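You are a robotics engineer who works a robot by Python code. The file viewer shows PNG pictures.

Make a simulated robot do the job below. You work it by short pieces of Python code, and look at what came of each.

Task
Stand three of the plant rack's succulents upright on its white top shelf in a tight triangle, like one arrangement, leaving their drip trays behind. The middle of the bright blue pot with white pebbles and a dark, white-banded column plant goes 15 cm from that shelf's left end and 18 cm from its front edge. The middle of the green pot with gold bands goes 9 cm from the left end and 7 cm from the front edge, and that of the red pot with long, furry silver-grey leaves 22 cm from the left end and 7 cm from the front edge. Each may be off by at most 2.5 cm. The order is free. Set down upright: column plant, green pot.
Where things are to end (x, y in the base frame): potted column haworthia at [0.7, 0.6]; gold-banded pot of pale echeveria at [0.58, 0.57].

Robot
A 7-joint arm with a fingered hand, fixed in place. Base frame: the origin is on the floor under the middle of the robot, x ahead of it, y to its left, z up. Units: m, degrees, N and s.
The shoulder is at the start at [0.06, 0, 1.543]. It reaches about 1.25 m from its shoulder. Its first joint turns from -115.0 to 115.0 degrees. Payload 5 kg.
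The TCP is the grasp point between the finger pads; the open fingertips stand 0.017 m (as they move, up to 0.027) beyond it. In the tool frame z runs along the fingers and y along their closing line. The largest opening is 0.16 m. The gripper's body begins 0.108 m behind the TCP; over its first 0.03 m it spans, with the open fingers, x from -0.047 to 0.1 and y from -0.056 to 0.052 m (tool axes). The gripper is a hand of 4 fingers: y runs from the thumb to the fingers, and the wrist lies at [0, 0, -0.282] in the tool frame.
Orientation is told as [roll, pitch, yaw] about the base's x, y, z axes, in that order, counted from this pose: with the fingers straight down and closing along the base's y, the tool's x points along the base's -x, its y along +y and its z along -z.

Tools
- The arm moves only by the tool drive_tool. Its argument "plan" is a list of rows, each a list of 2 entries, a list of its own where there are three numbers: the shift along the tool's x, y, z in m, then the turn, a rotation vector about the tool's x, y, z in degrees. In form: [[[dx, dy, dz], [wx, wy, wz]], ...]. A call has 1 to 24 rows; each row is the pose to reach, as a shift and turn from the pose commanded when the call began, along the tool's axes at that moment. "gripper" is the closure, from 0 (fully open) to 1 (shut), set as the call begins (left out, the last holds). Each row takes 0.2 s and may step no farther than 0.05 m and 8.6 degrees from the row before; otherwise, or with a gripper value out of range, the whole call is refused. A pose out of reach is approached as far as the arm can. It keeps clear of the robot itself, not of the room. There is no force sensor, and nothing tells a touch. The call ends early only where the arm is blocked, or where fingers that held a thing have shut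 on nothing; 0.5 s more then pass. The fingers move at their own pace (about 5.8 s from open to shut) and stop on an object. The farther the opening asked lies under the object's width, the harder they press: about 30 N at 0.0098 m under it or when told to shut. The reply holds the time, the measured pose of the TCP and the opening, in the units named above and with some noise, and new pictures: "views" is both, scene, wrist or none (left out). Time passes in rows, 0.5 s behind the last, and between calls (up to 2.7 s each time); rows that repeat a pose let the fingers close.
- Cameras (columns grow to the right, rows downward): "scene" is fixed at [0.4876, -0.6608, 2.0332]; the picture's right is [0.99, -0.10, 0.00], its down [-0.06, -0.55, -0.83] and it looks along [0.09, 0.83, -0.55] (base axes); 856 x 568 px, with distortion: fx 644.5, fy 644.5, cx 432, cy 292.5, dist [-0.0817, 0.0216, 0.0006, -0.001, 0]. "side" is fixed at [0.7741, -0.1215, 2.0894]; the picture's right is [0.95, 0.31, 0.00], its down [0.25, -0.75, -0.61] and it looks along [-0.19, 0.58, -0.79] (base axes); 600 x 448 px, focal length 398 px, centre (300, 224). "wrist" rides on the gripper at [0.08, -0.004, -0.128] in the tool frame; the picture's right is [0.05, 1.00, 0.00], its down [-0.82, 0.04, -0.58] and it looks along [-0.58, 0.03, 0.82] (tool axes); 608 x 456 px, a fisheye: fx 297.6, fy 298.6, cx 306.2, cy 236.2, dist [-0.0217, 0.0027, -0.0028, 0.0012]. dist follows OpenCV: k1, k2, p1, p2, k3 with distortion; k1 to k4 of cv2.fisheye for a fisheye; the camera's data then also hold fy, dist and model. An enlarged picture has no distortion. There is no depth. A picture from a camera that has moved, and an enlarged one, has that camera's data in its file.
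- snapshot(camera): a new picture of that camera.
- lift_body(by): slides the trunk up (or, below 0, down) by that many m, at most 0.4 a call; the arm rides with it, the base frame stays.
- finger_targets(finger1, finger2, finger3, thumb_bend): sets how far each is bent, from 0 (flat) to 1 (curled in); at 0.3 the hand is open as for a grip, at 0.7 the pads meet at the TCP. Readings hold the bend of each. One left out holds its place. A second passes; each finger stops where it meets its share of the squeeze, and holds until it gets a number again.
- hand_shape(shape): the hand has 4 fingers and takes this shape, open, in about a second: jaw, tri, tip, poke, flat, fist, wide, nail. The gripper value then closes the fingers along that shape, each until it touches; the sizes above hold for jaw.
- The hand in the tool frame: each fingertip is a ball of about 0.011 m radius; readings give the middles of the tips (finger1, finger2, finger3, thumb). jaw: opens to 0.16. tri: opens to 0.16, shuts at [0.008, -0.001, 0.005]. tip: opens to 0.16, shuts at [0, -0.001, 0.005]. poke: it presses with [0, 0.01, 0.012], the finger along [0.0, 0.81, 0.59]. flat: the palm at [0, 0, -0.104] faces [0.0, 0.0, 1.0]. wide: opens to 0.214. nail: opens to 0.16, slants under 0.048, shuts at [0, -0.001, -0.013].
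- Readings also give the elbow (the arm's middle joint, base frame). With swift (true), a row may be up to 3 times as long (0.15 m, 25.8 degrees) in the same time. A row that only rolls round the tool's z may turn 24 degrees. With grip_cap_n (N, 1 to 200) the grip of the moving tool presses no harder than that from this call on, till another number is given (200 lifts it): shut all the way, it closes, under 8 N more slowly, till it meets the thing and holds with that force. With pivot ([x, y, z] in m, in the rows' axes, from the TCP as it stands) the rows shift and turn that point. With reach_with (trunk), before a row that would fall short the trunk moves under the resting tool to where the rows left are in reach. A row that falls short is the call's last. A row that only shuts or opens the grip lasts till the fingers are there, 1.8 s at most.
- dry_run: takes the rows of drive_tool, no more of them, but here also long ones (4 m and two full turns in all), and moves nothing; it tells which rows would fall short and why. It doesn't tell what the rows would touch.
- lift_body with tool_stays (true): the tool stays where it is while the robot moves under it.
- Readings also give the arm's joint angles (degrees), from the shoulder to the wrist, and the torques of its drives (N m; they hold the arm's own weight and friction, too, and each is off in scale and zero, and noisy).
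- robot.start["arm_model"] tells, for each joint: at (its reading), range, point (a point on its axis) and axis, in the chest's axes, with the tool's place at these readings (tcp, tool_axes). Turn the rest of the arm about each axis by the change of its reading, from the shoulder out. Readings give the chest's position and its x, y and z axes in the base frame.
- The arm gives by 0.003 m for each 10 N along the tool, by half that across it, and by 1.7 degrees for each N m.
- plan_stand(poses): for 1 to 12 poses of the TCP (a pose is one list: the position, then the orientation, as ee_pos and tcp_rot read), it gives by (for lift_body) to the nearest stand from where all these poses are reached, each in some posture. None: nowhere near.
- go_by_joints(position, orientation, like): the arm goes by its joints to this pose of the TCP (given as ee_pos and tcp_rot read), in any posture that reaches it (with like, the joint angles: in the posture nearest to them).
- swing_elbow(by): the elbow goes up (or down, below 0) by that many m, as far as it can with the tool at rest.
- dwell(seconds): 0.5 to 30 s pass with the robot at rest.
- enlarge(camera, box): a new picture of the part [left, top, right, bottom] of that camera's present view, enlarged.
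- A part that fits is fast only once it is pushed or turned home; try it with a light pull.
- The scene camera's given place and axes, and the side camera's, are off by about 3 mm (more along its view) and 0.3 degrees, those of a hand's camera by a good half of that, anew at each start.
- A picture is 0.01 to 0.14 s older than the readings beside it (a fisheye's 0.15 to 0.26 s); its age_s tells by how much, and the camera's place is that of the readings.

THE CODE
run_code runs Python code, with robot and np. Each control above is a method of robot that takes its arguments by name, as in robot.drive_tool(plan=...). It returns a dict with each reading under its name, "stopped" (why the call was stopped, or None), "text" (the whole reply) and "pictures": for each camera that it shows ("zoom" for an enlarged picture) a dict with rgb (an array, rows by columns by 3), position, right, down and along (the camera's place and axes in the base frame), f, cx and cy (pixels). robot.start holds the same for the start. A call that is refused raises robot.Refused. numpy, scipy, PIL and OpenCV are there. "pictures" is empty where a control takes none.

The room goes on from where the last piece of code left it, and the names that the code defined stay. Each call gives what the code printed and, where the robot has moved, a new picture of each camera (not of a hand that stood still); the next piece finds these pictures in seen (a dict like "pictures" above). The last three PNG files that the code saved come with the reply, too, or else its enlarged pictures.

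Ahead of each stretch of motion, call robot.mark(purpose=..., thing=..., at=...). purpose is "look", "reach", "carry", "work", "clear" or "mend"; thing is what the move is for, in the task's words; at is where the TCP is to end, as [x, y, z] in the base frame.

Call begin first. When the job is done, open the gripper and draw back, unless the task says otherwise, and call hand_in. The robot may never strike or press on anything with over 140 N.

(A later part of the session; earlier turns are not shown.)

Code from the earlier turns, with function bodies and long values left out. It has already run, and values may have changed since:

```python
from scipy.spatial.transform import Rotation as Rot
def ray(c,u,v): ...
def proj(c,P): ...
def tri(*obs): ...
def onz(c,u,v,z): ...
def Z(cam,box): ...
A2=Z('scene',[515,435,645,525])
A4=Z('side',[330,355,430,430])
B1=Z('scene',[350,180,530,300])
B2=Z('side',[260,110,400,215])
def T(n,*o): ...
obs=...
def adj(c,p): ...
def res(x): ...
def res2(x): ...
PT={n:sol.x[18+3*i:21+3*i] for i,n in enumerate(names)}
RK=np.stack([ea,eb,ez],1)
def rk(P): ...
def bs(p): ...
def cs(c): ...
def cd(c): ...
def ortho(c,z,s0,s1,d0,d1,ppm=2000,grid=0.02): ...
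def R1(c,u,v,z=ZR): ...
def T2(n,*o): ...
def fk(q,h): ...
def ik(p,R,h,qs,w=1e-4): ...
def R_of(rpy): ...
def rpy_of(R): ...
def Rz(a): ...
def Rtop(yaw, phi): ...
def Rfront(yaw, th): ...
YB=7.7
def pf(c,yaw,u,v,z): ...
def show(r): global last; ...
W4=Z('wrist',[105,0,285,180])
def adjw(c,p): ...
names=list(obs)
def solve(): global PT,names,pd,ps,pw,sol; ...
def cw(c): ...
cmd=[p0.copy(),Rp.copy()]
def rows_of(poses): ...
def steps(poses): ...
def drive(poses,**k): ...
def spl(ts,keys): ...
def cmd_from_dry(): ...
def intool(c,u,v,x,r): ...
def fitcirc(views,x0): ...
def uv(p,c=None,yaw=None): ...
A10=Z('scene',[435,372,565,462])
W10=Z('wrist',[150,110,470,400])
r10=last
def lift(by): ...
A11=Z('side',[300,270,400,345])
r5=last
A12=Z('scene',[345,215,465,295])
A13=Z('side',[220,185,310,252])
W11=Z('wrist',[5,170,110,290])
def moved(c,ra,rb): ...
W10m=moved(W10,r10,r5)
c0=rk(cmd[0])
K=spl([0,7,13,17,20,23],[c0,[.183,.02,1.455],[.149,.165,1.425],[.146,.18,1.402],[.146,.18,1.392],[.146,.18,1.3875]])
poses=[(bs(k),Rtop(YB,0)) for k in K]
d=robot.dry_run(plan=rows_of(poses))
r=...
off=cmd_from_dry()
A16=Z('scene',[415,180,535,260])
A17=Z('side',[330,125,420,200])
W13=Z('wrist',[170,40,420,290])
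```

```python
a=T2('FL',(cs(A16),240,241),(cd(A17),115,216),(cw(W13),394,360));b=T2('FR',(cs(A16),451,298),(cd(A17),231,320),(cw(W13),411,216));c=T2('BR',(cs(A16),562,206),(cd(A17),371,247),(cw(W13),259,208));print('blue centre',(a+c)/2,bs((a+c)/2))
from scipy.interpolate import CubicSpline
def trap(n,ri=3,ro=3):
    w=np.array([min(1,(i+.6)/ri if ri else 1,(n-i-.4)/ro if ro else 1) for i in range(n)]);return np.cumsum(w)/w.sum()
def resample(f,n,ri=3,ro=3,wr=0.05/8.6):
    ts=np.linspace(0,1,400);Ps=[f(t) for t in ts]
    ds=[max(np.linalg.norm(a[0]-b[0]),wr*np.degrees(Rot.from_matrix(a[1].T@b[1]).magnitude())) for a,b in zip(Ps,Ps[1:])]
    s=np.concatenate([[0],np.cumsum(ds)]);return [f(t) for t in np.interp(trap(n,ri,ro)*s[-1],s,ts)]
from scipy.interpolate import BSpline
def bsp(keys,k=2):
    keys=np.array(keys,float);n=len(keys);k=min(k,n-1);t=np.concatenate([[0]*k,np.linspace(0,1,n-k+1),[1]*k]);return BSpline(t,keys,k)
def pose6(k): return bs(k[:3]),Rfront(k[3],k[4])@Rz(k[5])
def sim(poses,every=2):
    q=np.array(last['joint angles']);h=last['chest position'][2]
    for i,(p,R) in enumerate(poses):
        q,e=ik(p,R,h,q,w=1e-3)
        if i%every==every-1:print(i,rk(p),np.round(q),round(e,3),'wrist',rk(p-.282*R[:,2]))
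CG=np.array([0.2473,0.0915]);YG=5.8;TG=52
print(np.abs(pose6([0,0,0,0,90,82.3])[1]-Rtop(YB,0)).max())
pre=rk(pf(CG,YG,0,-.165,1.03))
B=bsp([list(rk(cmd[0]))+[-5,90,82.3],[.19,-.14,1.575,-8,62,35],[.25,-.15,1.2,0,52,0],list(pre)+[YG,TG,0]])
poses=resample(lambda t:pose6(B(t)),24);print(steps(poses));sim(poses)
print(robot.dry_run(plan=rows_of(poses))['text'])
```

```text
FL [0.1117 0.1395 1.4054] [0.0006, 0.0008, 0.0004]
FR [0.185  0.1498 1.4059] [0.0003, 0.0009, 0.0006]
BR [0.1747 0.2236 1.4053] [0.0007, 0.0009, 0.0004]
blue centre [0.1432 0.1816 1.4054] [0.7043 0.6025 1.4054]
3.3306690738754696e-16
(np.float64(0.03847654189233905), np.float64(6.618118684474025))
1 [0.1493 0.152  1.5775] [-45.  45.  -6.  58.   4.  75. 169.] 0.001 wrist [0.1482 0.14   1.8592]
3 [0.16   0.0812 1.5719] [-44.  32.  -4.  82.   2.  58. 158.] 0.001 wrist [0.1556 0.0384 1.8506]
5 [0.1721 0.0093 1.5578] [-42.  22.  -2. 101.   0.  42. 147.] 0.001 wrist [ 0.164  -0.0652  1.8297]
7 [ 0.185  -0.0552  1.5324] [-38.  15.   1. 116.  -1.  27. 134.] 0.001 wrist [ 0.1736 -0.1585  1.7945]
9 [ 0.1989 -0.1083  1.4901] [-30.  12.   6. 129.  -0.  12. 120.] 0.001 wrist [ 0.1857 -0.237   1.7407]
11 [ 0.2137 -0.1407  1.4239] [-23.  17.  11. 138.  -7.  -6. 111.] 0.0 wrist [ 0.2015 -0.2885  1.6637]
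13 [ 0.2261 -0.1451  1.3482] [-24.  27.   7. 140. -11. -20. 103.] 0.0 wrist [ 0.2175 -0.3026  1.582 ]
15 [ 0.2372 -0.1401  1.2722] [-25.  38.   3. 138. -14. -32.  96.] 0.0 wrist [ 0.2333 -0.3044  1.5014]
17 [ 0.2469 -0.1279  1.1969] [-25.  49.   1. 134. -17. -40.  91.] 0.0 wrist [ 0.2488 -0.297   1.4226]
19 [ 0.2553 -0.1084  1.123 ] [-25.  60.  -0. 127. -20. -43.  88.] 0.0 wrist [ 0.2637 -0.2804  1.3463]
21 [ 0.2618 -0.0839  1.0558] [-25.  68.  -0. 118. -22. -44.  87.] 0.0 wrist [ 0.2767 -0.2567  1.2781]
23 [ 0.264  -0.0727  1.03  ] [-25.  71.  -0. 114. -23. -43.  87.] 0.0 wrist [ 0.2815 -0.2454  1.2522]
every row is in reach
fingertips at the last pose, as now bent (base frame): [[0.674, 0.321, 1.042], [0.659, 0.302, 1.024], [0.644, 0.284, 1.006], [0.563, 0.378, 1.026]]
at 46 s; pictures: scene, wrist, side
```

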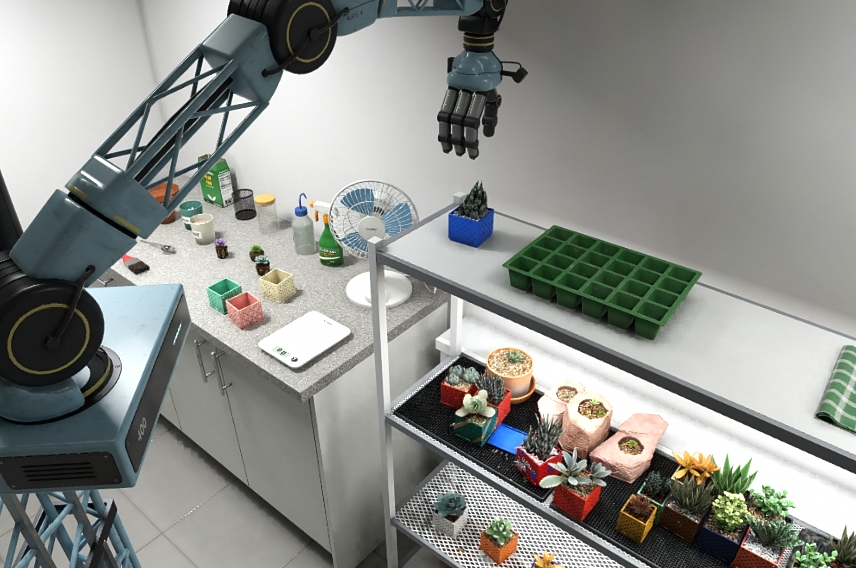

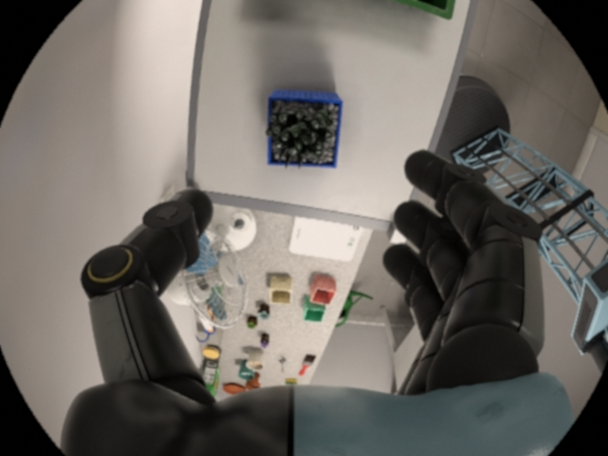

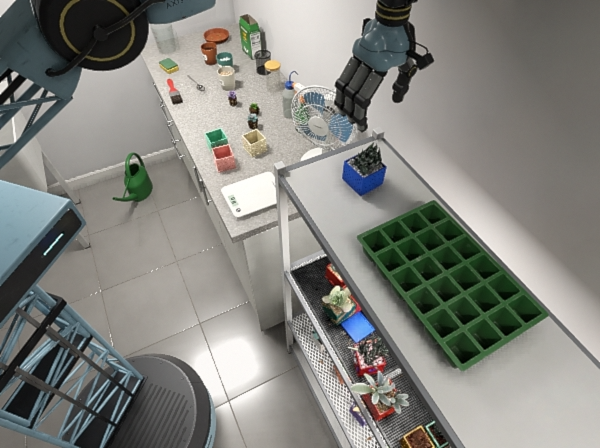

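```python
pre=rk(pf(CG,YG,0,-.135,.985))
B=bsp([list(rk(cmd[0]))+[-5,90,82.3],[.19,-.12,1.575,-8,62,35],[.25,-.135,1.15,0,52,0],list(pre)+[YG,TG,0]])
poses=resample(lambda t:pose6(B(t)),24);print(steps(poses))
robot.mark(purpose='reach',thing='green pot with gold bands',at=[float(x) for x in pf(CG,YG,0,0,.906)])
if 'every row is in reach' in robot.dry_run(plan=rows_of(poses))['text']:
    r=drive(poses,gripper=0.31);W14=Z('wrist',[200,30,420,250])
```

```text
(np.float64(0.039974568035256286), np.float64(6.875769331246613))
t 51.0 stop None rk [ 0.2618 -0.0434  0.9833] rot [0.3, 38.0, -129.1] w 0.1102 
 q [-28.4, 76.5, -2.3, 107.1, -23.6, -42.2, 90.8] h 1.5927 bend [0.43, 0.43, 0.42, 0.43] 
 tips [[0.0304, 0.0649, 0.0069], [-0.0002, 0.0647, 0.0068], [-0.03, 0.0662, 0.0074], [0.0, -0.0683, 0.0036]] 
 tq [0.21, -33.6, -0.48, -1.54, -0.03, -0.81, -0.02]
 err rk [ 0.0008 -0.0006 -0.0017] [ 0.0241 -0.2352 -0.0847]
at 51 s; pictures: scene, wrist, side, 079_zoom.png
```

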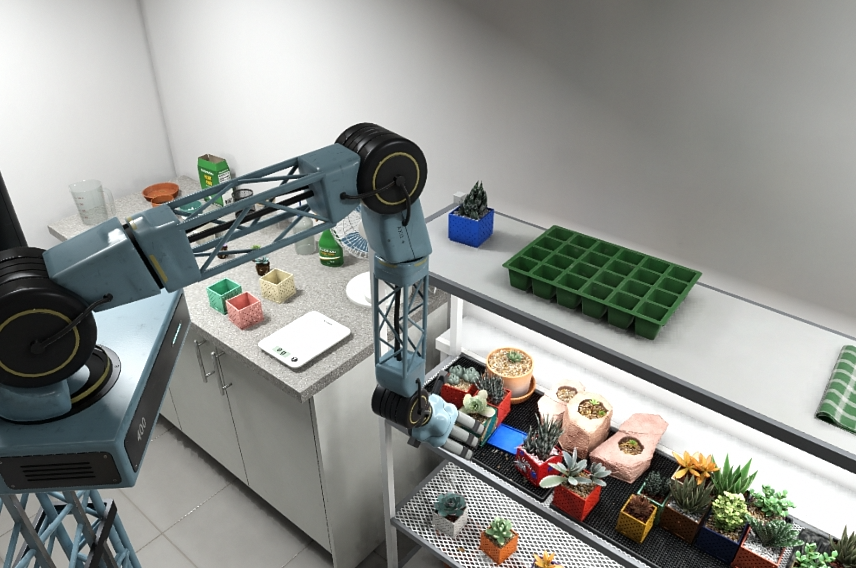

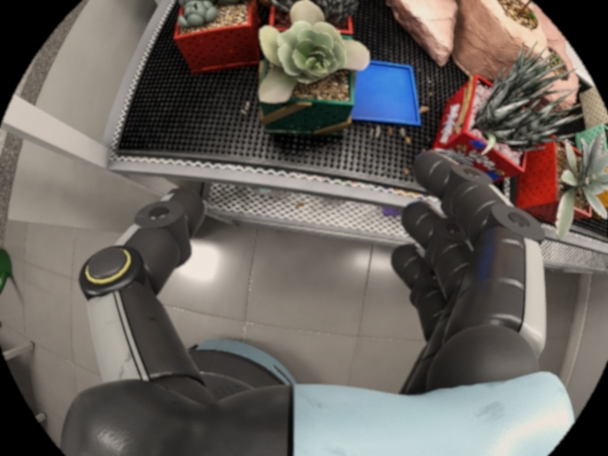

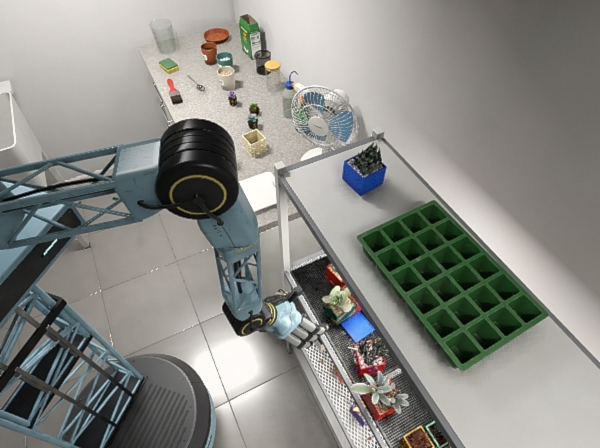

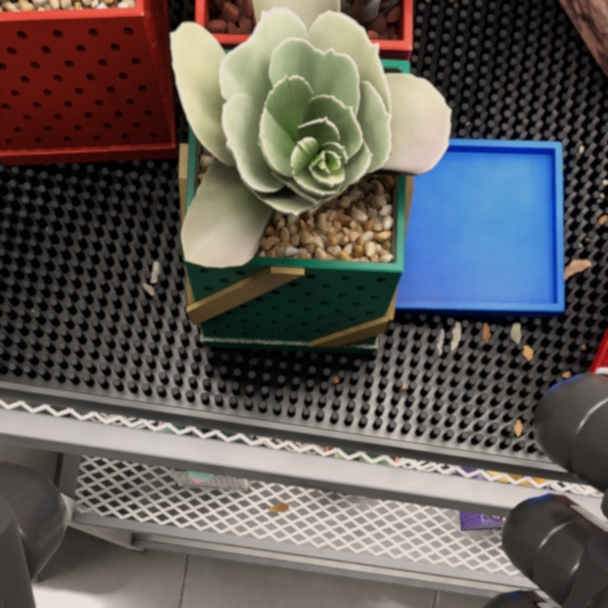

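```python
S6=seen
chk=np.array([uv(R1(cw(W14),*p,.927),CG,YG) for p in[(404,272),(411,60),(186,266)]]);print(chk)
assert np.abs(np.abs(chk[:,:2])-.037).max()<.004
B=bsp([[0,-.135,.985],[0,-.075,.925],[0,-.001,.907]])
poses=resample(lambda t:(pf(CG,YG,*B(t)),Rfront(YG,TG)),11,2,4)
r=drive(poses)
if not r['stopped']: r=drive([tuple(cmd)],gripper=1.0,grip_cap_n=20)
W15=Z('wrist',[150,90,470,400]);A18=Z('scene',[435,372,565,462])
```

```text
[[ 0.0372 -0.0386  0.927 ]
 [ 0.037   0.0372  0.927 ]
 [-0.0371 -0.0414  0.927 ]]
Traceback (most recent call last):
  File "code31", line 4, in <module>
    assert np.abs(np.abs(chk[:,:2])-.037).max()<.004
           ^^^^^^^^^^^^^^^^^^^^^^^^^^^^^^^^^^^^^^^^^
AssertionError
at 51 s; pictures: none, as the robot has not moved
```

```python
B=bsp([[0,-.135,.985],[0,-.075,.925],[0,-.002,.907]])
poses=resample(lambda t:(pf(CG,YG,*B(t)),Rfront(YG,TG)),11,2,4)
r=drive(poses)
if not r['stopped']: r=drive([tuple(cmd)],gripper=1.0,grip_cap_n=20)
rg=last
W15=Z('wrist',[150,90,470,400]);A18=Z('scene',[435,372,565,462])
```

```text
t 53.5 stop None rk [0.2481 0.0882 0.9087] rot [0.2, 38.0, -129.1] w 0.1102 
 q [-29.6, 87.2, 2.1, 81.4, -25.3, -26.7, 94.7] h 1.5919 bend [0.43, 0.43, 0.42, 0.43] 
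 tips [[0.0304, 0.0649, 0.0069], [-0.0002, 0.0647, 0.0068], [-0.03, 0.0662, 0.0074], [0.0, -0.0683, 0.0036]] 
 tq [-1.51, -37.29, 1.24, -6.85, 0.09, -0.98, -0.21]
 err rk [ 0.0006 -0.0013  0.0017] [ 0.0161 -0.1568 -0.0231]
t 56.2 stop None rk [0.2481 0.088  0.9082] rot [0.3, 38.0, -129.1] w 0.0693 
 q [-29.7, 87.2, 2.0, 81.4, -25.2, -26.7, 94.7] h 1.5919 bend [0.54, 0.54, 0.53, 0.52] 
 tips [[0.03, 0.0428, 0.0065], [0.0002, 0.0448, 0.0059], [-0.0308, 0.0437, 0.0064], [-0.0002, -0.0493, 0.0039]] 
 tq [-0.64, -37.18, 1.34, -6.93, -0.06, -0.92, -0.05]
 err rk [ 0.0006 -0.0015  0.0012] [ 0.0241 -0.2352 -0.0847]
at 56 s; pictures: scene, wrist, side, 083_zoom.png, 084_zoom.png
```

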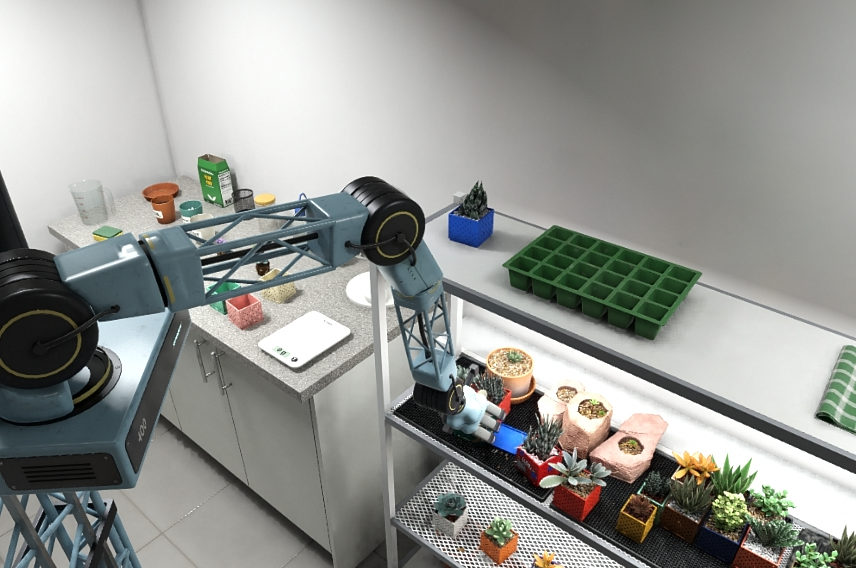

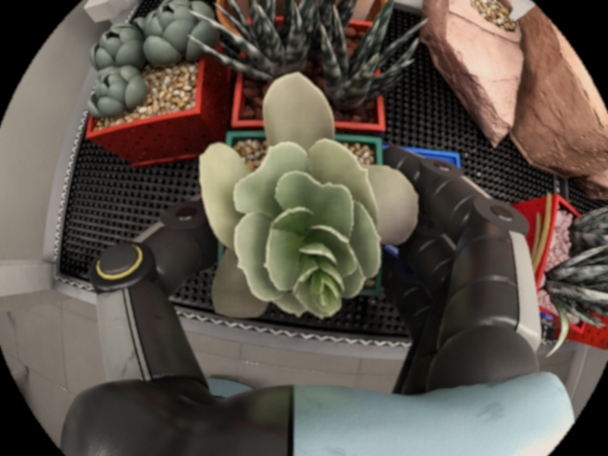

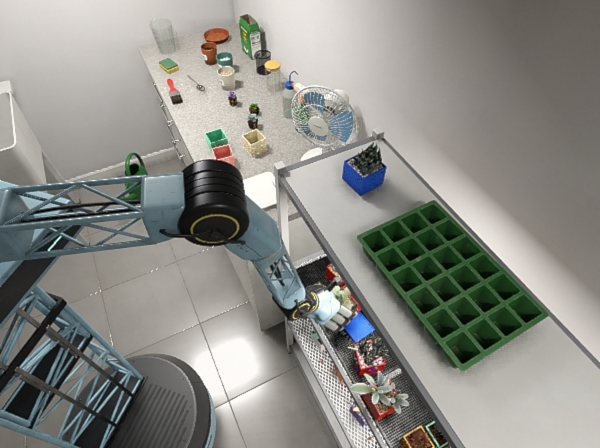

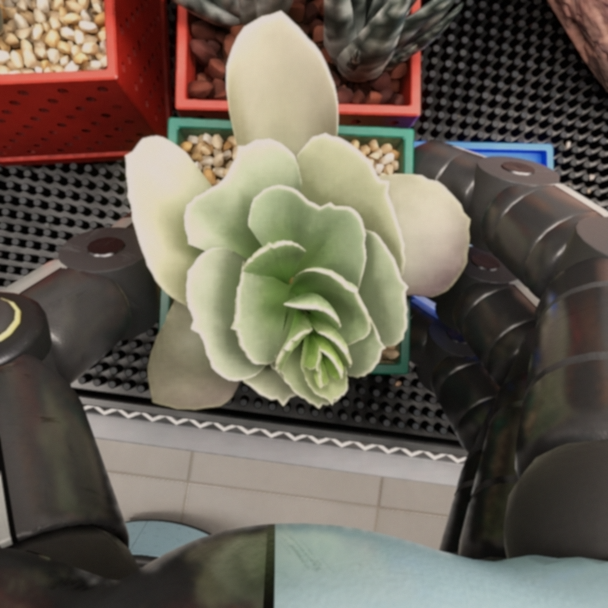

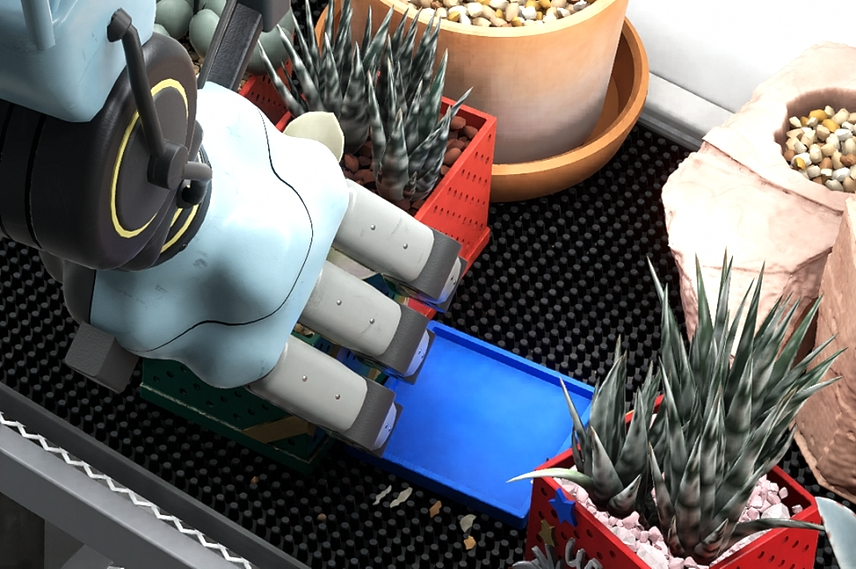

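```python
robot.mark(purpose='carry',thing='green pot with gold bands',at=[float(x) for x in bs([.085,.068,1.387])])
Rg=Rfront(YG,TG)
poses=[(pf(CG,YG,0,-.002,z),Rg) for z in(.910,.915,.921,.928)]
B=bsp([[0,-.002,.928],[0,-.01,.945],[0,-.2,.99],[-.005,-.205,1.15]])
poses+=resample(lambda t:(pf(CG,YG,*B(t)),Rg),14,4,3);print(steps(poses))
if 'every row is in reach' in robot.dry_run(plan=rows_of(poses))['text']:
    r=drive(poses);W16=Z('wrist',[150,90,470,400]);A19=Z('scene',[435,372,565,462])
```

```text
(np.float64(0.03146990571715966), np.float64(0.0))
t 60.3 stop None rk [ 0.2645 -0.1136  1.1493] rot [0.2, 38.0, -129.1] w 0.0693 
 q [-26.3, 56.3, -3.4, 128.2, -27.1, -43.3, 90.7] h 1.5918 bend [0.54, 0.54, 0.53, 0.52] 
 tips [[0.03, 0.0428, 0.0065], [0.0006, 0.0427, 0.0064], [-0.0308, 0.0437, 0.0064], [-0.0002, -0.0493, 0.0039]] 
 tq [-0.51, -31.22, -0.46, -1.82, 0.06, -1.16, -0.08]
 err rk [ 0.0014 -0.0006 -0.0007] [ 0.0161 -0.1568 -0.0231]
at 60 s; pictures: scene, wrist, side, 088_zoom.png, 089_zoom.png
```

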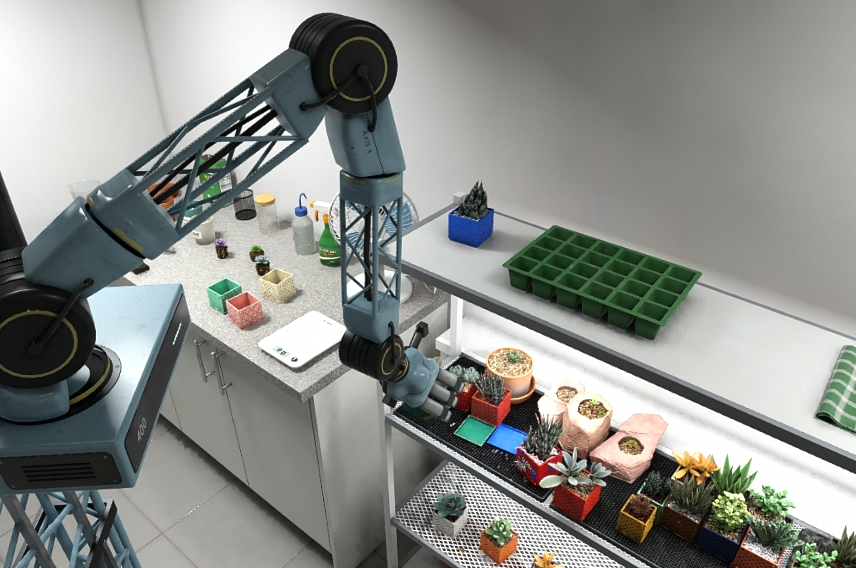

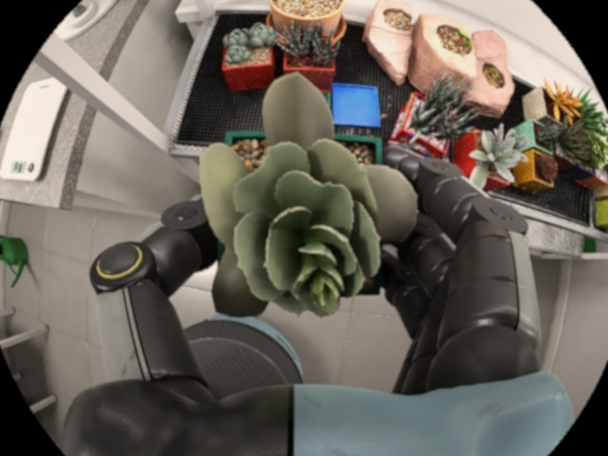

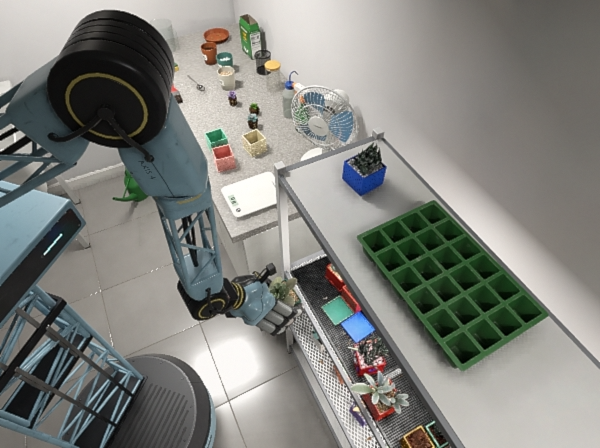

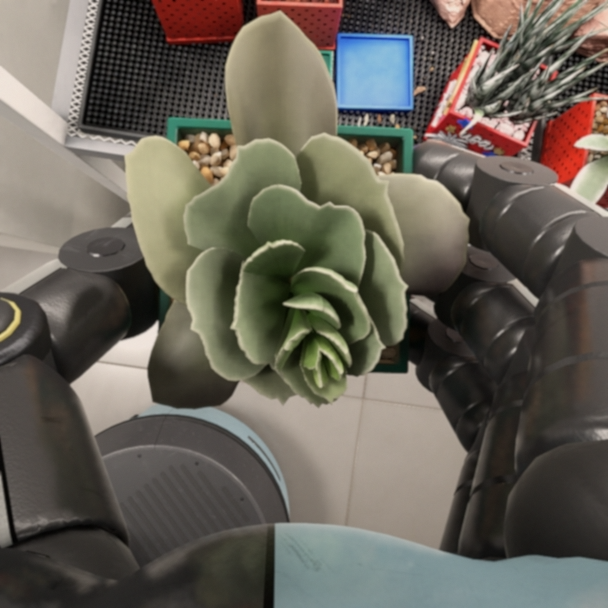

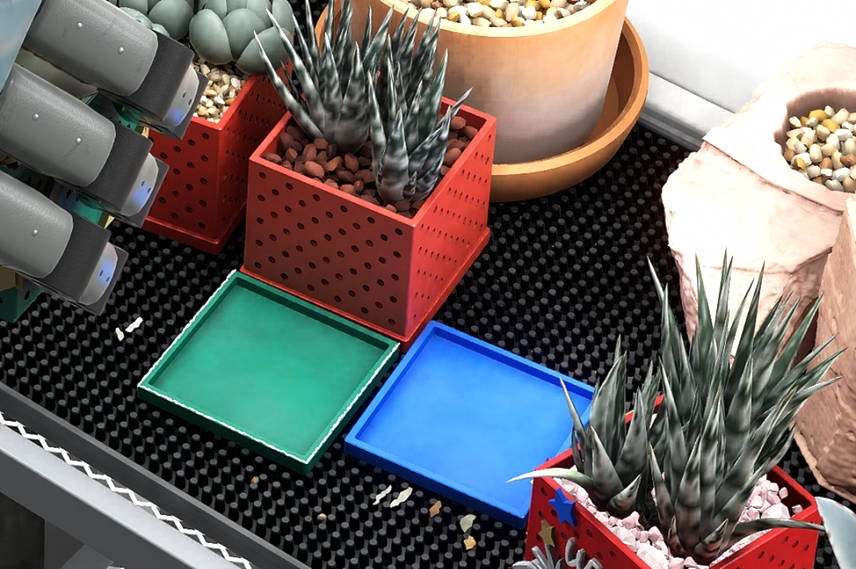

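```python
W17=Z('wrist',[440,110,545,205])
c0=rk(cmd[0])
B=bsp([list(c0)+[YG,TG,0],[.2,-.115,1.44,2,TG,0],[.10,.03,1.445,0,TG,0],[.086,.068,1.425,0,TG,0],[.086,.068,1.40,0,TG,0]])
poses=resample(lambda t:pose6(B(t)),20,3,5)+[pose6([.086,.068,z,0,TG,0]) for z in(1.3955,1.3915,1.3885,1.3865)];print(steps(poses));sim(poses,1)
print(robot.dry_run(plan=rows_of(poses))['text'])
```

```text
(np.float64(0.030324535252003695), np.float64(0.48055230931601256))
0 [ 0.2617 -0.113   1.1559] [-26.  55.  -3. 129. -27. -43.  91.] 0.0 wrist [ 0.2791 -0.2857  1.3781]
1 [ 0.2582 -0.113   1.1717] [-27.  53.  -3. 130. -27. -42.  91.] 0.0 wrist [ 0.2749 -0.2858  1.3939]
2 [ 0.2524 -0.1128  1.1973] [-27.  50.  -3. 131. -26. -40.  92.] 0.0 wrist [ 0.268  -0.2857  1.4196]
3 [ 0.2453 -0.112   1.2268] [-28.  46.  -2. 133. -26. -38.  93.] 0.0 wrist [ 0.2598 -0.285   1.449 ]
4 [ 0.2379 -0.1107  1.2562] [-28.  42.  -2. 134. -26. -35.  94.] 0.0 wrist [ 0.2511 -0.2838  1.4784]
5 [ 0.23   -0.1086  1.2854] [-29.  38.  -1. 135. -25. -32.  96.] 0.0 wrist [ 0.242  -0.2818  1.5076]
6 [ 0.2216 -0.1057  1.3144] [-29.  34.  -0. 136. -25. -29.  97.] 0.0 wrist [ 0.2323 -0.279   1.5366]
7 [ 0.2124 -0.1015  1.343 ] [-30.  30.   1. 136. -25. -25.  98.] 0.0 wrist [ 0.2218 -0.2749  1.5652]
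8 [ 0.2022 -0.0957  1.3709] [-30.  27.   2. 136. -24. -21. 100.] 0.0 wrist [ 0.2102 -0.2691  1.5931]
9 [ 0.1906 -0.0874  1.3977] [-31.  24.   3. 135. -24. -17. 102.] 0.0 wrist [ 0.1972 -0.2609  1.6199]
10 [ 0.1769 -0.0752  1.4217] [-33.  21.   4. 133. -22. -13. 103.] 0.0 wrist [ 0.1821 -0.2487  1.6439]
11 [ 0.1605 -0.0567  1.4389] [-35.  20.   4. 131. -20. -10. 103.] 0.0 wrist [ 0.1642 -0.2303  1.6611]
12 [ 0.1431 -0.0325  1.4428] [-40.  22.   1. 128. -17.  -8. 103.] 0.001 wrist [ 0.1457 -0.2061  1.665 ]
13 [ 0.1262 -0.0073  1.4429] [-44.  24.  -1. 124. -15.  -6. 104.] 0.001 wrist [ 0.1278 -0.1809  1.6652]
14 [0.1098 0.0182 1.4417] [-48.  26.  -3. 121. -13.  -5. 104.] 0.0 wrist [ 0.1105 -0.1554  1.664 ]
15 [0.0961 0.0421 1.4377] [-51.  28.  -4. 117. -12.  -3. 105.] 0.0 wrist [ 0.0961 -0.1315  1.6599]
16 [0.0892 0.0594 1.4269] [-52.  30.  -5. 115. -12.  -3. 105.] 0.0 wrist [ 0.0892 -0.1143  1.6491]
17 [0.0866 0.0664 1.4132] [-52.  32.  -6. 114. -12.  -4. 105.] 0.0 wrist [ 0.0866 -0.1072  1.6354]
18 [0.086  0.0679 1.4036] [-52.  33.  -6. 114. -11.  -5. 105.] 0.0 wrist [ 0.086  -0.1057  1.6259]
19 [0.086 0.068 1.4  ] [-53.  33.  -6. 114. -11.  -5. 105.] 0.0 wrist [ 0.086  -0.1056  1.6222]
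20 [0.086  0.068  1.3955] [-53.  34.  -6. 114. -11.  -6. 105.] 0.0 wrist [ 0.086  -0.1056  1.6177]
21 [0.086  0.068  1.3915] [-53.  34.  -6. 114. -11.  -6. 105.] 0.0 wrist [ 0.086  -0.1056  1.6137]
22 [0.086  0.068  1.3885] [-53.  34.  -6. 114. -11.  -6. 105.] 0.0 wrist [ 0.086  -0.1056  1.6107]
23 [0.086  0.068  1.3865] [-53.  35.  -6. 114. -11.  -7. 105.] 0.0 wrist [ 0.086  -0.1056  1.6087]
every row is in reach
fingertips at the last pose, as now bent (base frame): [[0.633, 0.551, 1.4], [0.617, 0.535, 1.381], [0.601, 0.517, 1.363], [0.551, 0.599, 1.383]]
at 60 s; pictures: scene, wrist, side, 091_zoom.png
```

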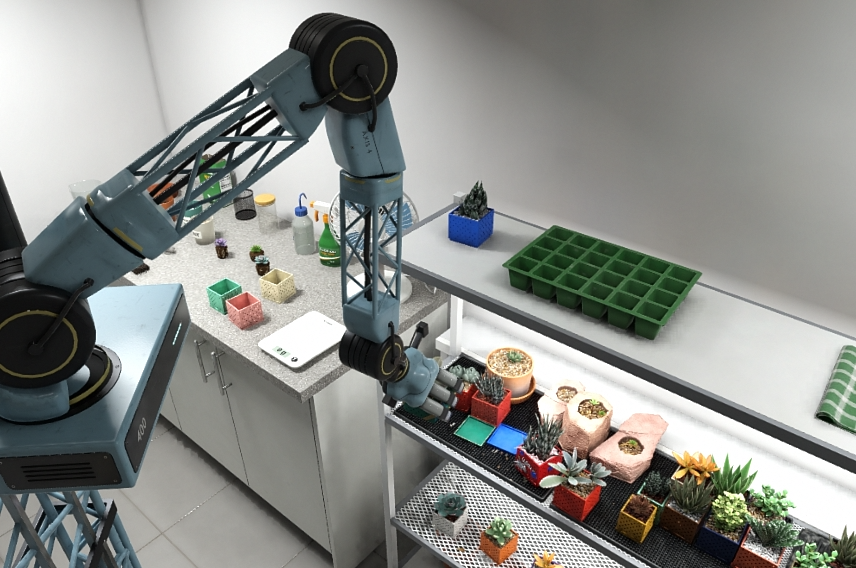

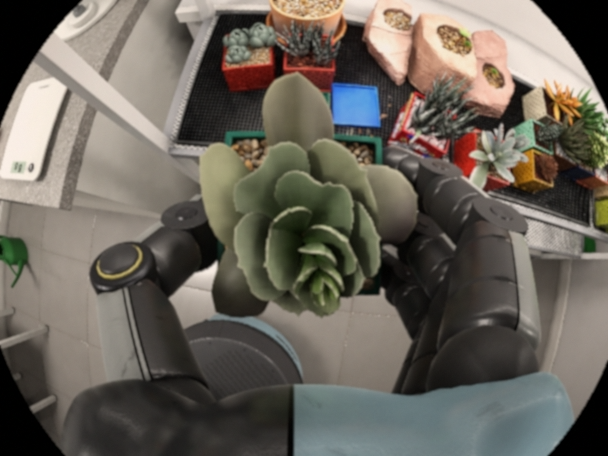

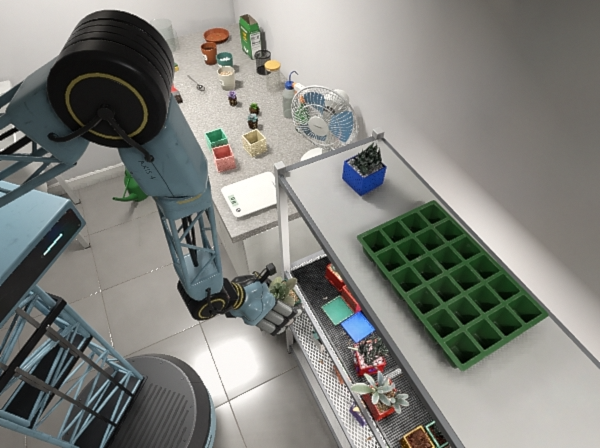

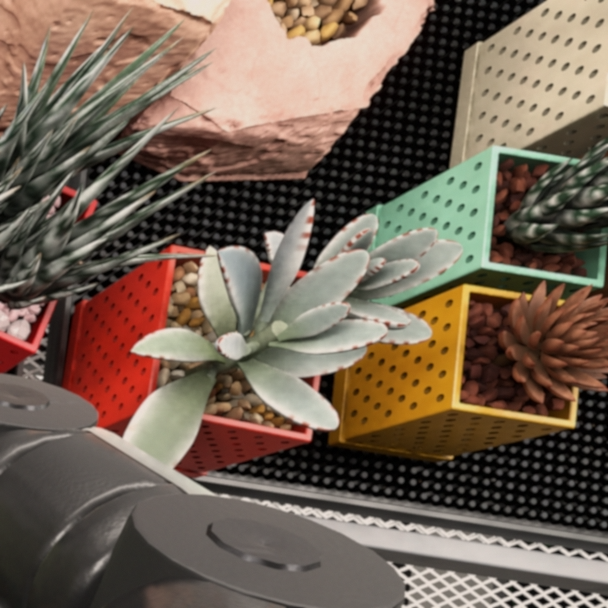

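```python
robot.mark(purpose='carry',thing='green pot with gold bands',at=[float(x) for x in poses[-1][0]])
r=drive(poses);W18=Z('wrist',[150,90,470,400]);A20=Z('scene',[375,180,510,280]);A21=Z('side',[285,125,405,215])
```

```text
t 65.5 stop None rk [0.0857 0.0693 1.3844] rot [0.2, 37.9, -134.9] w 0.0693 
 q [-51.8, 34.7, -5.2, 114.1, -6.4, -6.7, 100.1] h 1.5921 bend [0.54, 0.54, 0.53, 0.52] 
 tips [[0.03, 0.0428, 0.0065], [0.0006, 0.0427, 0.0064], [-0.0308, 0.0437, 0.0064], [-0.0002, -0.0493, 0.0039]] 
 tq [0.0, -31.09, -1.09, -14.84, -0.04, -1.33, -0.19]
 err rk [-0.0003  0.0013 -0.0021] [-0.0999 -0.1578 -0.023 ]
at 65 s; pictures: scene, wrist, side, 095_zoom.png, 096_zoom.png, 097_zoom.png
```

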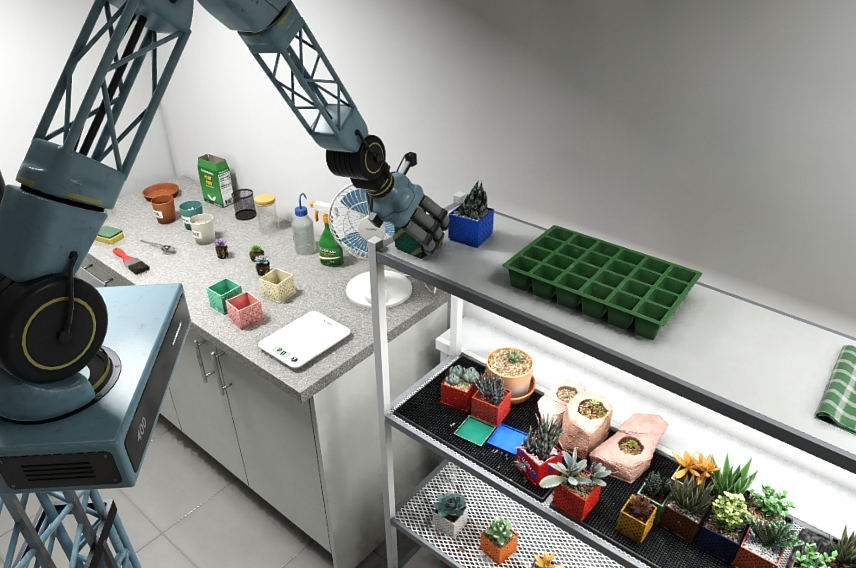

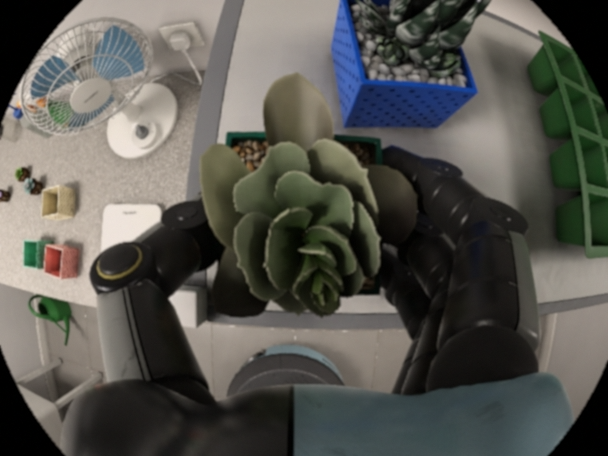

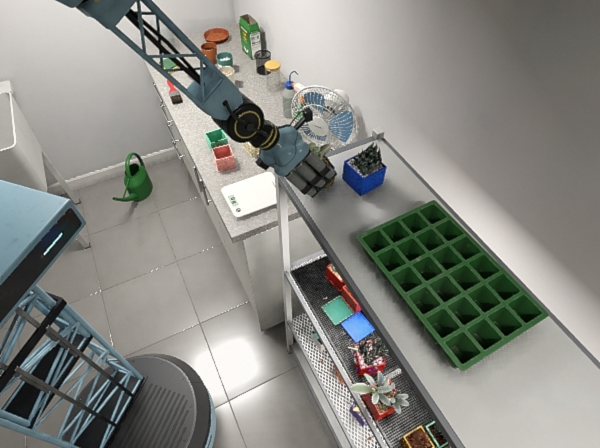

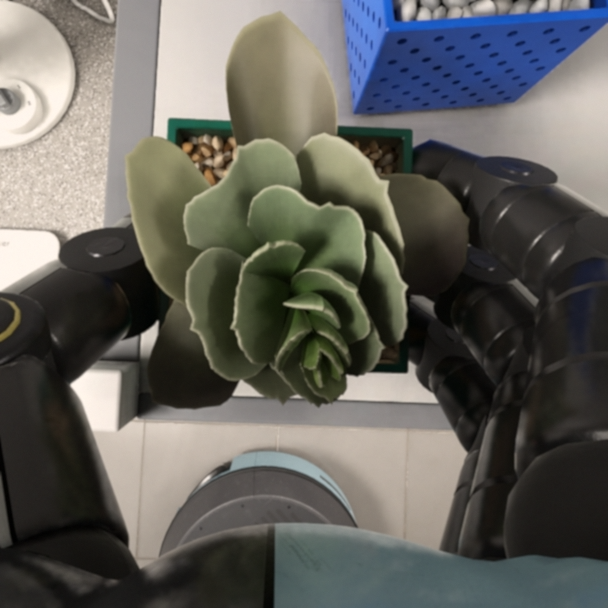

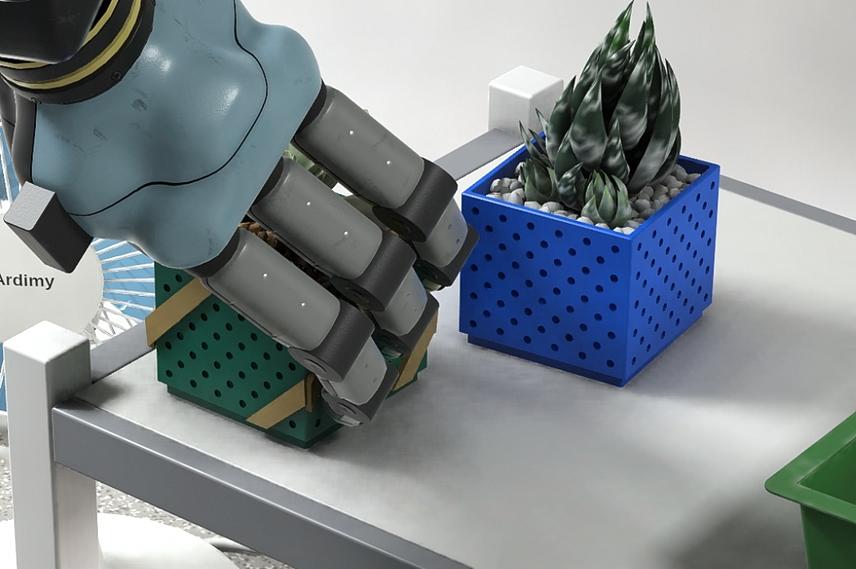

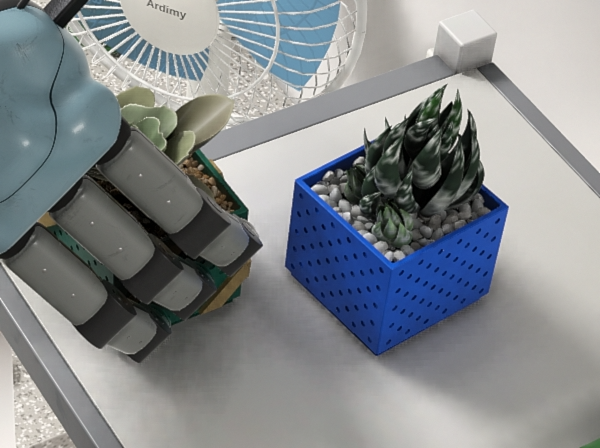

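```python
T2('g wall BR',(cs(A20),426,366),(cd(A21),240,295));T2('b wall FL',(cs(A20),459,331),(cd(A21),285,265));T2('b rim FL',(cs(A20),462,194),(cd(A21),295,180),(cw(W18),387,32))
T2('g rim BR',(cd(A21),249,211),(cw(W18),412,129))
print(onz(cs(A20),307,449,1.339),rk(onz(cs(A20),307,449,1.339)),rk(onz(cs(A20),167,391,1.339)),rk(onz(cs(A20),468,342,1.339)),rk(onz(cs(A20),622,387,1.339)))
print([R1(cw(W18),*p,1.406) for p in[(412,129),(168,118),(409,372)]])
print([R1(cw(W15),*p,.927) for p in[(415,129),(168,117),(409,374)]])
A22=Z('scene',[385,225,475,270])
```

```text
g wall BR [0.1216 0.1064 1.3469] [0.0, 0.0]
b wall FL [0.113  0.1383 1.346 ] [0.0001, 0.0001]
b rim FL [0.1122 0.1386 1.4053] [0.0007, 0.0001, 0.0007]
g rim BR [0.1207 0.1075 1.4052] [0.0, 0.0]
[0.5852 0.5194 1.339 ] [0.1178 0.0387 1.339 ] [0.0473 0.038  1.339 ] [0.1137 0.1434 1.339 ] [0.1823 0.1531 1.339 ]
[array([0.1205, 0.1072, 1.406 ]), array([0.0454, 0.1062, 1.406 ]), array([0.122 , 0.0323, 1.406 ])]
[array([0.2797, 0.1328, 0.927 ]), array([0.203 , 0.1242, 0.927 ]), array([0.2879, 0.0567, 0.927 ])]
at 65 s; pictures: 099_zoom.png
```

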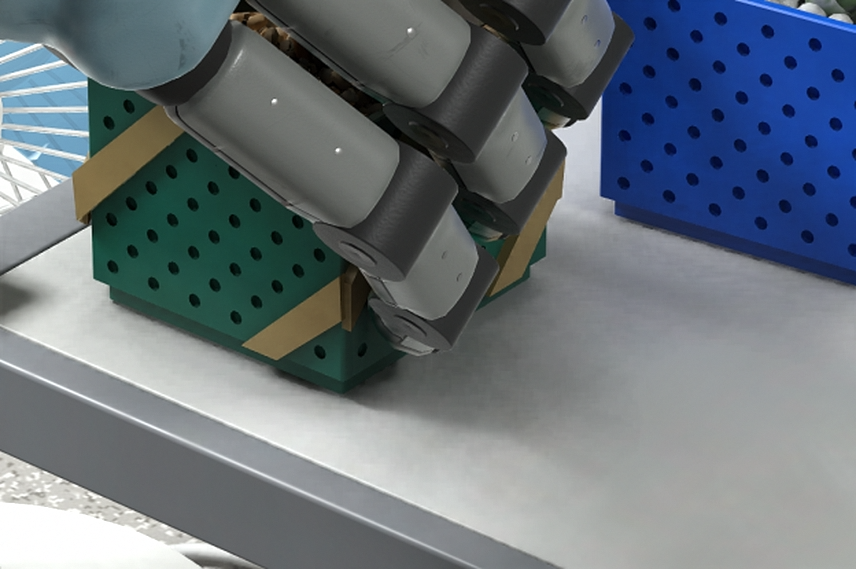

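```python
robot.mark(purpose='clear',thing='green pot with gold bands',at=[float(x) for x in bs([.10,-.08,1.45])])
r=robot.finger_targets(finger1=0.36,finger2=0.44,finger3=0.44,thumb_bend=0.45);show(r)
fr=T2('red FR',(cs(A2),459,409),(cd(A4),301,356),(cw(W17),312,440));bl=T2('red BL',(cd(A4),356,138),(cw(W17),170,245))
print('centre',(fr+bl)/2,'yaw',np.degrees(np.arctan2(*(bl-fr)[1::-1]))-135,'BR',R1(cs(A2),566,283,.928))
T2('big leaf',(cs(A2),175,303),(cd(A4),125,201),(cw(W4),497,115));T2('leaf9',(cs(A2),586,318),(cd(A4),416,349),(cw(W17),430,336));T2('leaf8',(cs(A2),618,233),(cd(A4),472,299),(cw(W17),462,246));T2('leaf2',(cs(A2),221,176),(cd(A4),205,111),(cw(W17),131,351))
T2('yellow FL',(cs(A2),680,481),(cw(W17),454,410));T2('yellow BL',(cs(A2),751,374),(cw(W17),464,285))
T2('base FL',(cs(A2),251,422),(cd(A4),195,243));T2('base FR',(cs(A2),436,541),(cd(A4),279,396))
T2('seed tray FL',(cs(A20),765,485),(cw(robot.snapshot(camera='wrist')['pictures']['wrist']),585,257))
```

```text
t 66.7 stop None rk [0.0859 0.067  1.3852] rot [0.1, 38.0, -134.9] w 0.1234 
 q [-51.8, 34.7, -5.2, 114.1, -6.4, -6.7, 100.1] h 1.5921 bend [0.39, 0.44, 0.44, 0.43] 
 tips [[0.0298, 0.0723, 0.0067], [-0.0001, 0.0637, 0.007], [-0.0298, 0.0632, 0.0066], [0.0002, -0.0633, 0.0045]] 
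 tq [-0.7, -29.19, -0.71, -12.97, -0.14, -0.93, -0.1]
red FR [0.5852 0.0191 0.9302] [0.0003, 0.001, 0.0009]
red BL [0.516  0.0983 0.9246] [0.0001, 0.0001]
centre [0.5506 0.0587 0.9274] yaw -3.873431826549819 BR [0.5886 0.0942 0.928 ]
big leaf [ 0.4923 -0.0189  0.9523] [0.0019, 0.0041, 0.0058]
leaf9 [0.6082 0.0596 0.9564] [0.0005, 0.0004, 0.0008]
leaf8 [0.6037 0.0896 0.97  ] [0.0002, 0.0002, 0.0001]
leaf2 [0.4802 0.0306 0.9616] [0.0003, 0.0002, 0.0004]
yellow FL [0.656  0.0452 0.9229] [0.0004, 0.0004]
yellow BL [0.6556 0.1035 0.9223] [0.0002, 0.0002]
base FL [0.5114 0.02   0.8623] [0.0003, 0.0003]
base FR [0.5871 0.0196 0.8588] [0.0002, 0.0002]
seed tray FL [0.3124 0.0526 1.3908] [0.0008, 0.0008]
at 67 s; pictures: scene, wrist, side
```

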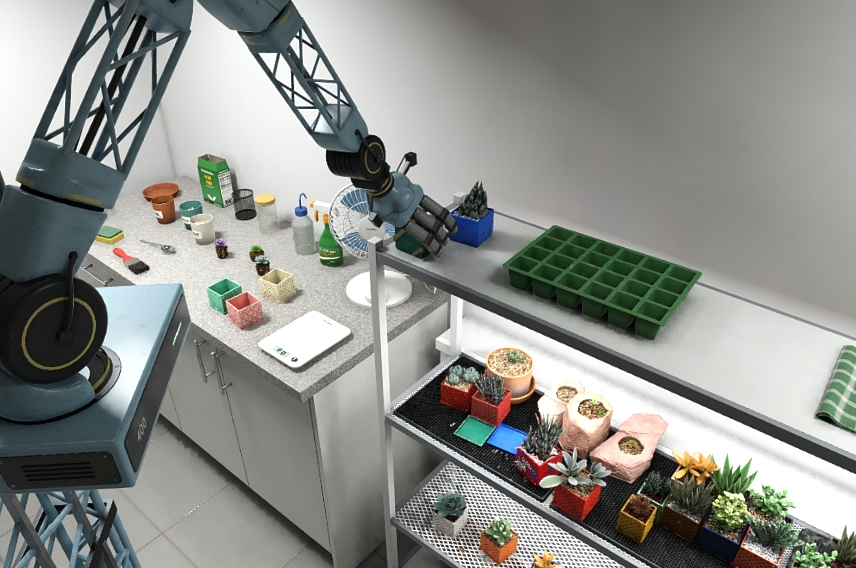

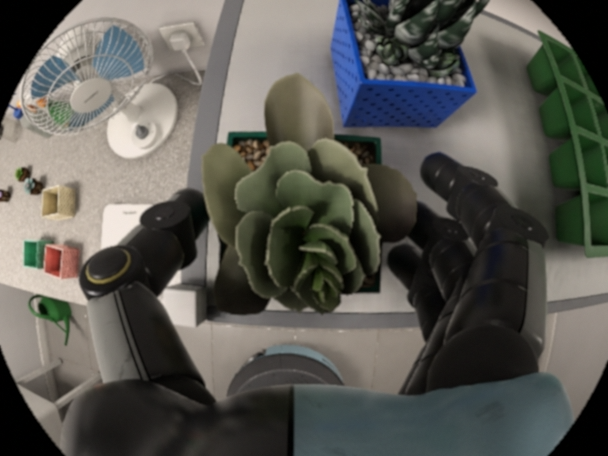

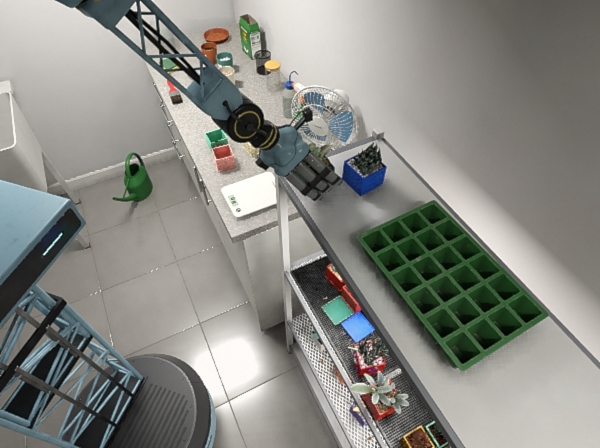

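```python
CR=np.array([0.5500,0.0588]);YR=-3.2;TR=9
off=cmd_from_dry();print(off@RK)
pre=rk(pf(CR,YR,0,-.135,.922))
B=bsp([[.086,.068,1.3865,0,TG,0],[.086,-.05,1.445,0,TG,0],[.115,-.085,1.425,0,TG,0]])
pa=resample(lambda t:pose6(B(t)),8,3,2)
B=bsp([[.115,-.085,1.425,0,TG,0],[.25,-.13,1.27,-2,42,0],[.52,-.14,.95,YR,13,0],list(pre)+[YR,TR,0]])
pb=resample(lambda t:pose6(B(t)),20,2,4)
sim(pa+pb)
print(steps(pa+pb),robot.dry_run(plan=rows_of(pa[1::2]+pb))['text'])
r=drive(pa)
if not r['stopped']:
    robot.mark(purpose='reach',thing='red pot with long, furry silver-grey leaves',at=[float(x) for x in pf(CR,YR,0,-.006,.91)])
    r=drive(pb);W19=Z('wrist',[160,0,460,260])
```

```text
[-0.0001 -0.0002 -0.0004]
1 [0.0862 0.0487 1.3958] [-52.  32.  -6. 117.  -6.  -7. 100.] 0.0 wrist [ 0.0862 -0.1249  1.618 ]
3 [ 0.0892 -0.0016  1.4168] [-53.  27.  -7. 124.  -6.  -9. 100.] 0.0 wrist [ 0.0892 -0.1752  1.6391]
5 [ 0.1005 -0.0572  1.43  ] [-53.  21.  -7. 132.  -7. -11.  99.] 0.0 wrist [ 0.1005 -0.2309  1.6522]
7 [ 0.115 -0.085  1.425] [-51.  20.  -7. 135.  -9. -13.  99.] 0.0 wrist [ 0.115  -0.2586  1.6472]
9 [ 0.1429 -0.0939  1.3929] [-47.  24.  -7. 138. -11. -22.  99.] 0.0 wrist [ 0.1417 -0.2756  1.6085]
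11 [ 0.1939 -0.1079  1.334 ] [-41.  33.  -8. 141. -15. -39.  98.] 0.0 wrist [ 0.1903 -0.3045  1.5361]
13 [ 0.2449 -0.119   1.2747] [-35.  44.  -9. 140. -19. -54.  96.] 0.0 wrist [ 0.239  -0.3307  1.461 ]
15 [ 0.296  -0.1274  1.215 ] [-29.  56. -11. 136. -23. -67.  95.] 0.0 wrist [ 0.2879 -0.3537  1.383 ]
17 [ 0.3471 -0.1328  1.1549] [-23.  67. -12. 129. -27. -77.  93.] 0.0 wrist [ 0.337  -0.3731  1.3021]
19 [ 0.3981 -0.1353  1.0945] [-18.  77. -13. 120. -30. -84.  93.] 0.0 wrist [ 0.3863 -0.3883  1.2185]
21 [ 0.449  -0.1328  1.0341] [-13.  87. -13. 108. -32. -89.  94.] 0.0 wrist [ 0.4357 -0.3965  1.1329]
23 [ 0.499  -0.1198  0.9744] [ -9.  96. -14.  92. -33. -90.  97.] 0.0 wrist [ 0.4844 -0.3921  1.0464]
25 [ 0.5338 -0.0928  0.9326] [ -6. 104. -13.  78. -34. -88. 100.] 0.0 wrist [ 0.5184 -0.3697  0.9832]
27 [ 0.5425 -0.076   0.922 ] [ -6. 106. -13.  72. -33. -86. 101.] 0.0 wrist [ 0.5269 -0.3541  0.9661]
(np.float64(0.03953188619015977), np.float64(2.8925524491892523)) every row is in reach
fingertips at the last pose, as now bent (base frame): [[0.861, 0.092, 0.95], [0.852, 0.095, 0.921], [0.848, 0.092, 0.891], [0.765, 0.187, 0.921]]
t 68.7 stop None rk [ 0.1153 -0.0853  1.4233] rot [0.0, 38.0, -134.9] w 0.1297 
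 q [-51.6, 19.9, -7.5, 135.7, -9.9, -13.7, 100.7] h 1.5915 bend [0.36, 0.44, 0.44, 0.43] 
 tips [[0.0294, 0.0782, 0.0069], [-0.0001, 0.0637, 0.007], [-0.0298, 0.0632, 0.0066], [0.0002, -0.0633, 0.0045]] 
 tq [-0.43, -20.38, -0.71, -11.34, -0.11, -0.86, -0.08]
 err rk [ 0.0003 -0.0003 -0.0017] [0.  0.  0.1]
t 73.1 stop None rk [ 0.5408 -0.0758  0.9222] rot [-0.5, 81.0, -138.6] w 0.1297 
 q [-7.5, 106.4, -14.6, 72.1, -31.4, -87.3, 102.7] h 1.5922 bend [0.36, 0.44, 0.44, 0.43] 
 tips [[0.0294, 0.0782, 0.0069], [-0.0001, 0.0637, 0.007], [-0.0298, 0.0632, 0.0066], [0.0002, -0.0633, 0.0045]] 
 tq [-0.97, -33.77, -2.42, -4.01, 0.43, -1.4, -0.22]
 err rk [-0.0017  0.0002  0.0002] [0.0046 0.0781 0.0938]
at 73 s; pictures: scene, wrist, side, 107_zoom.png
```

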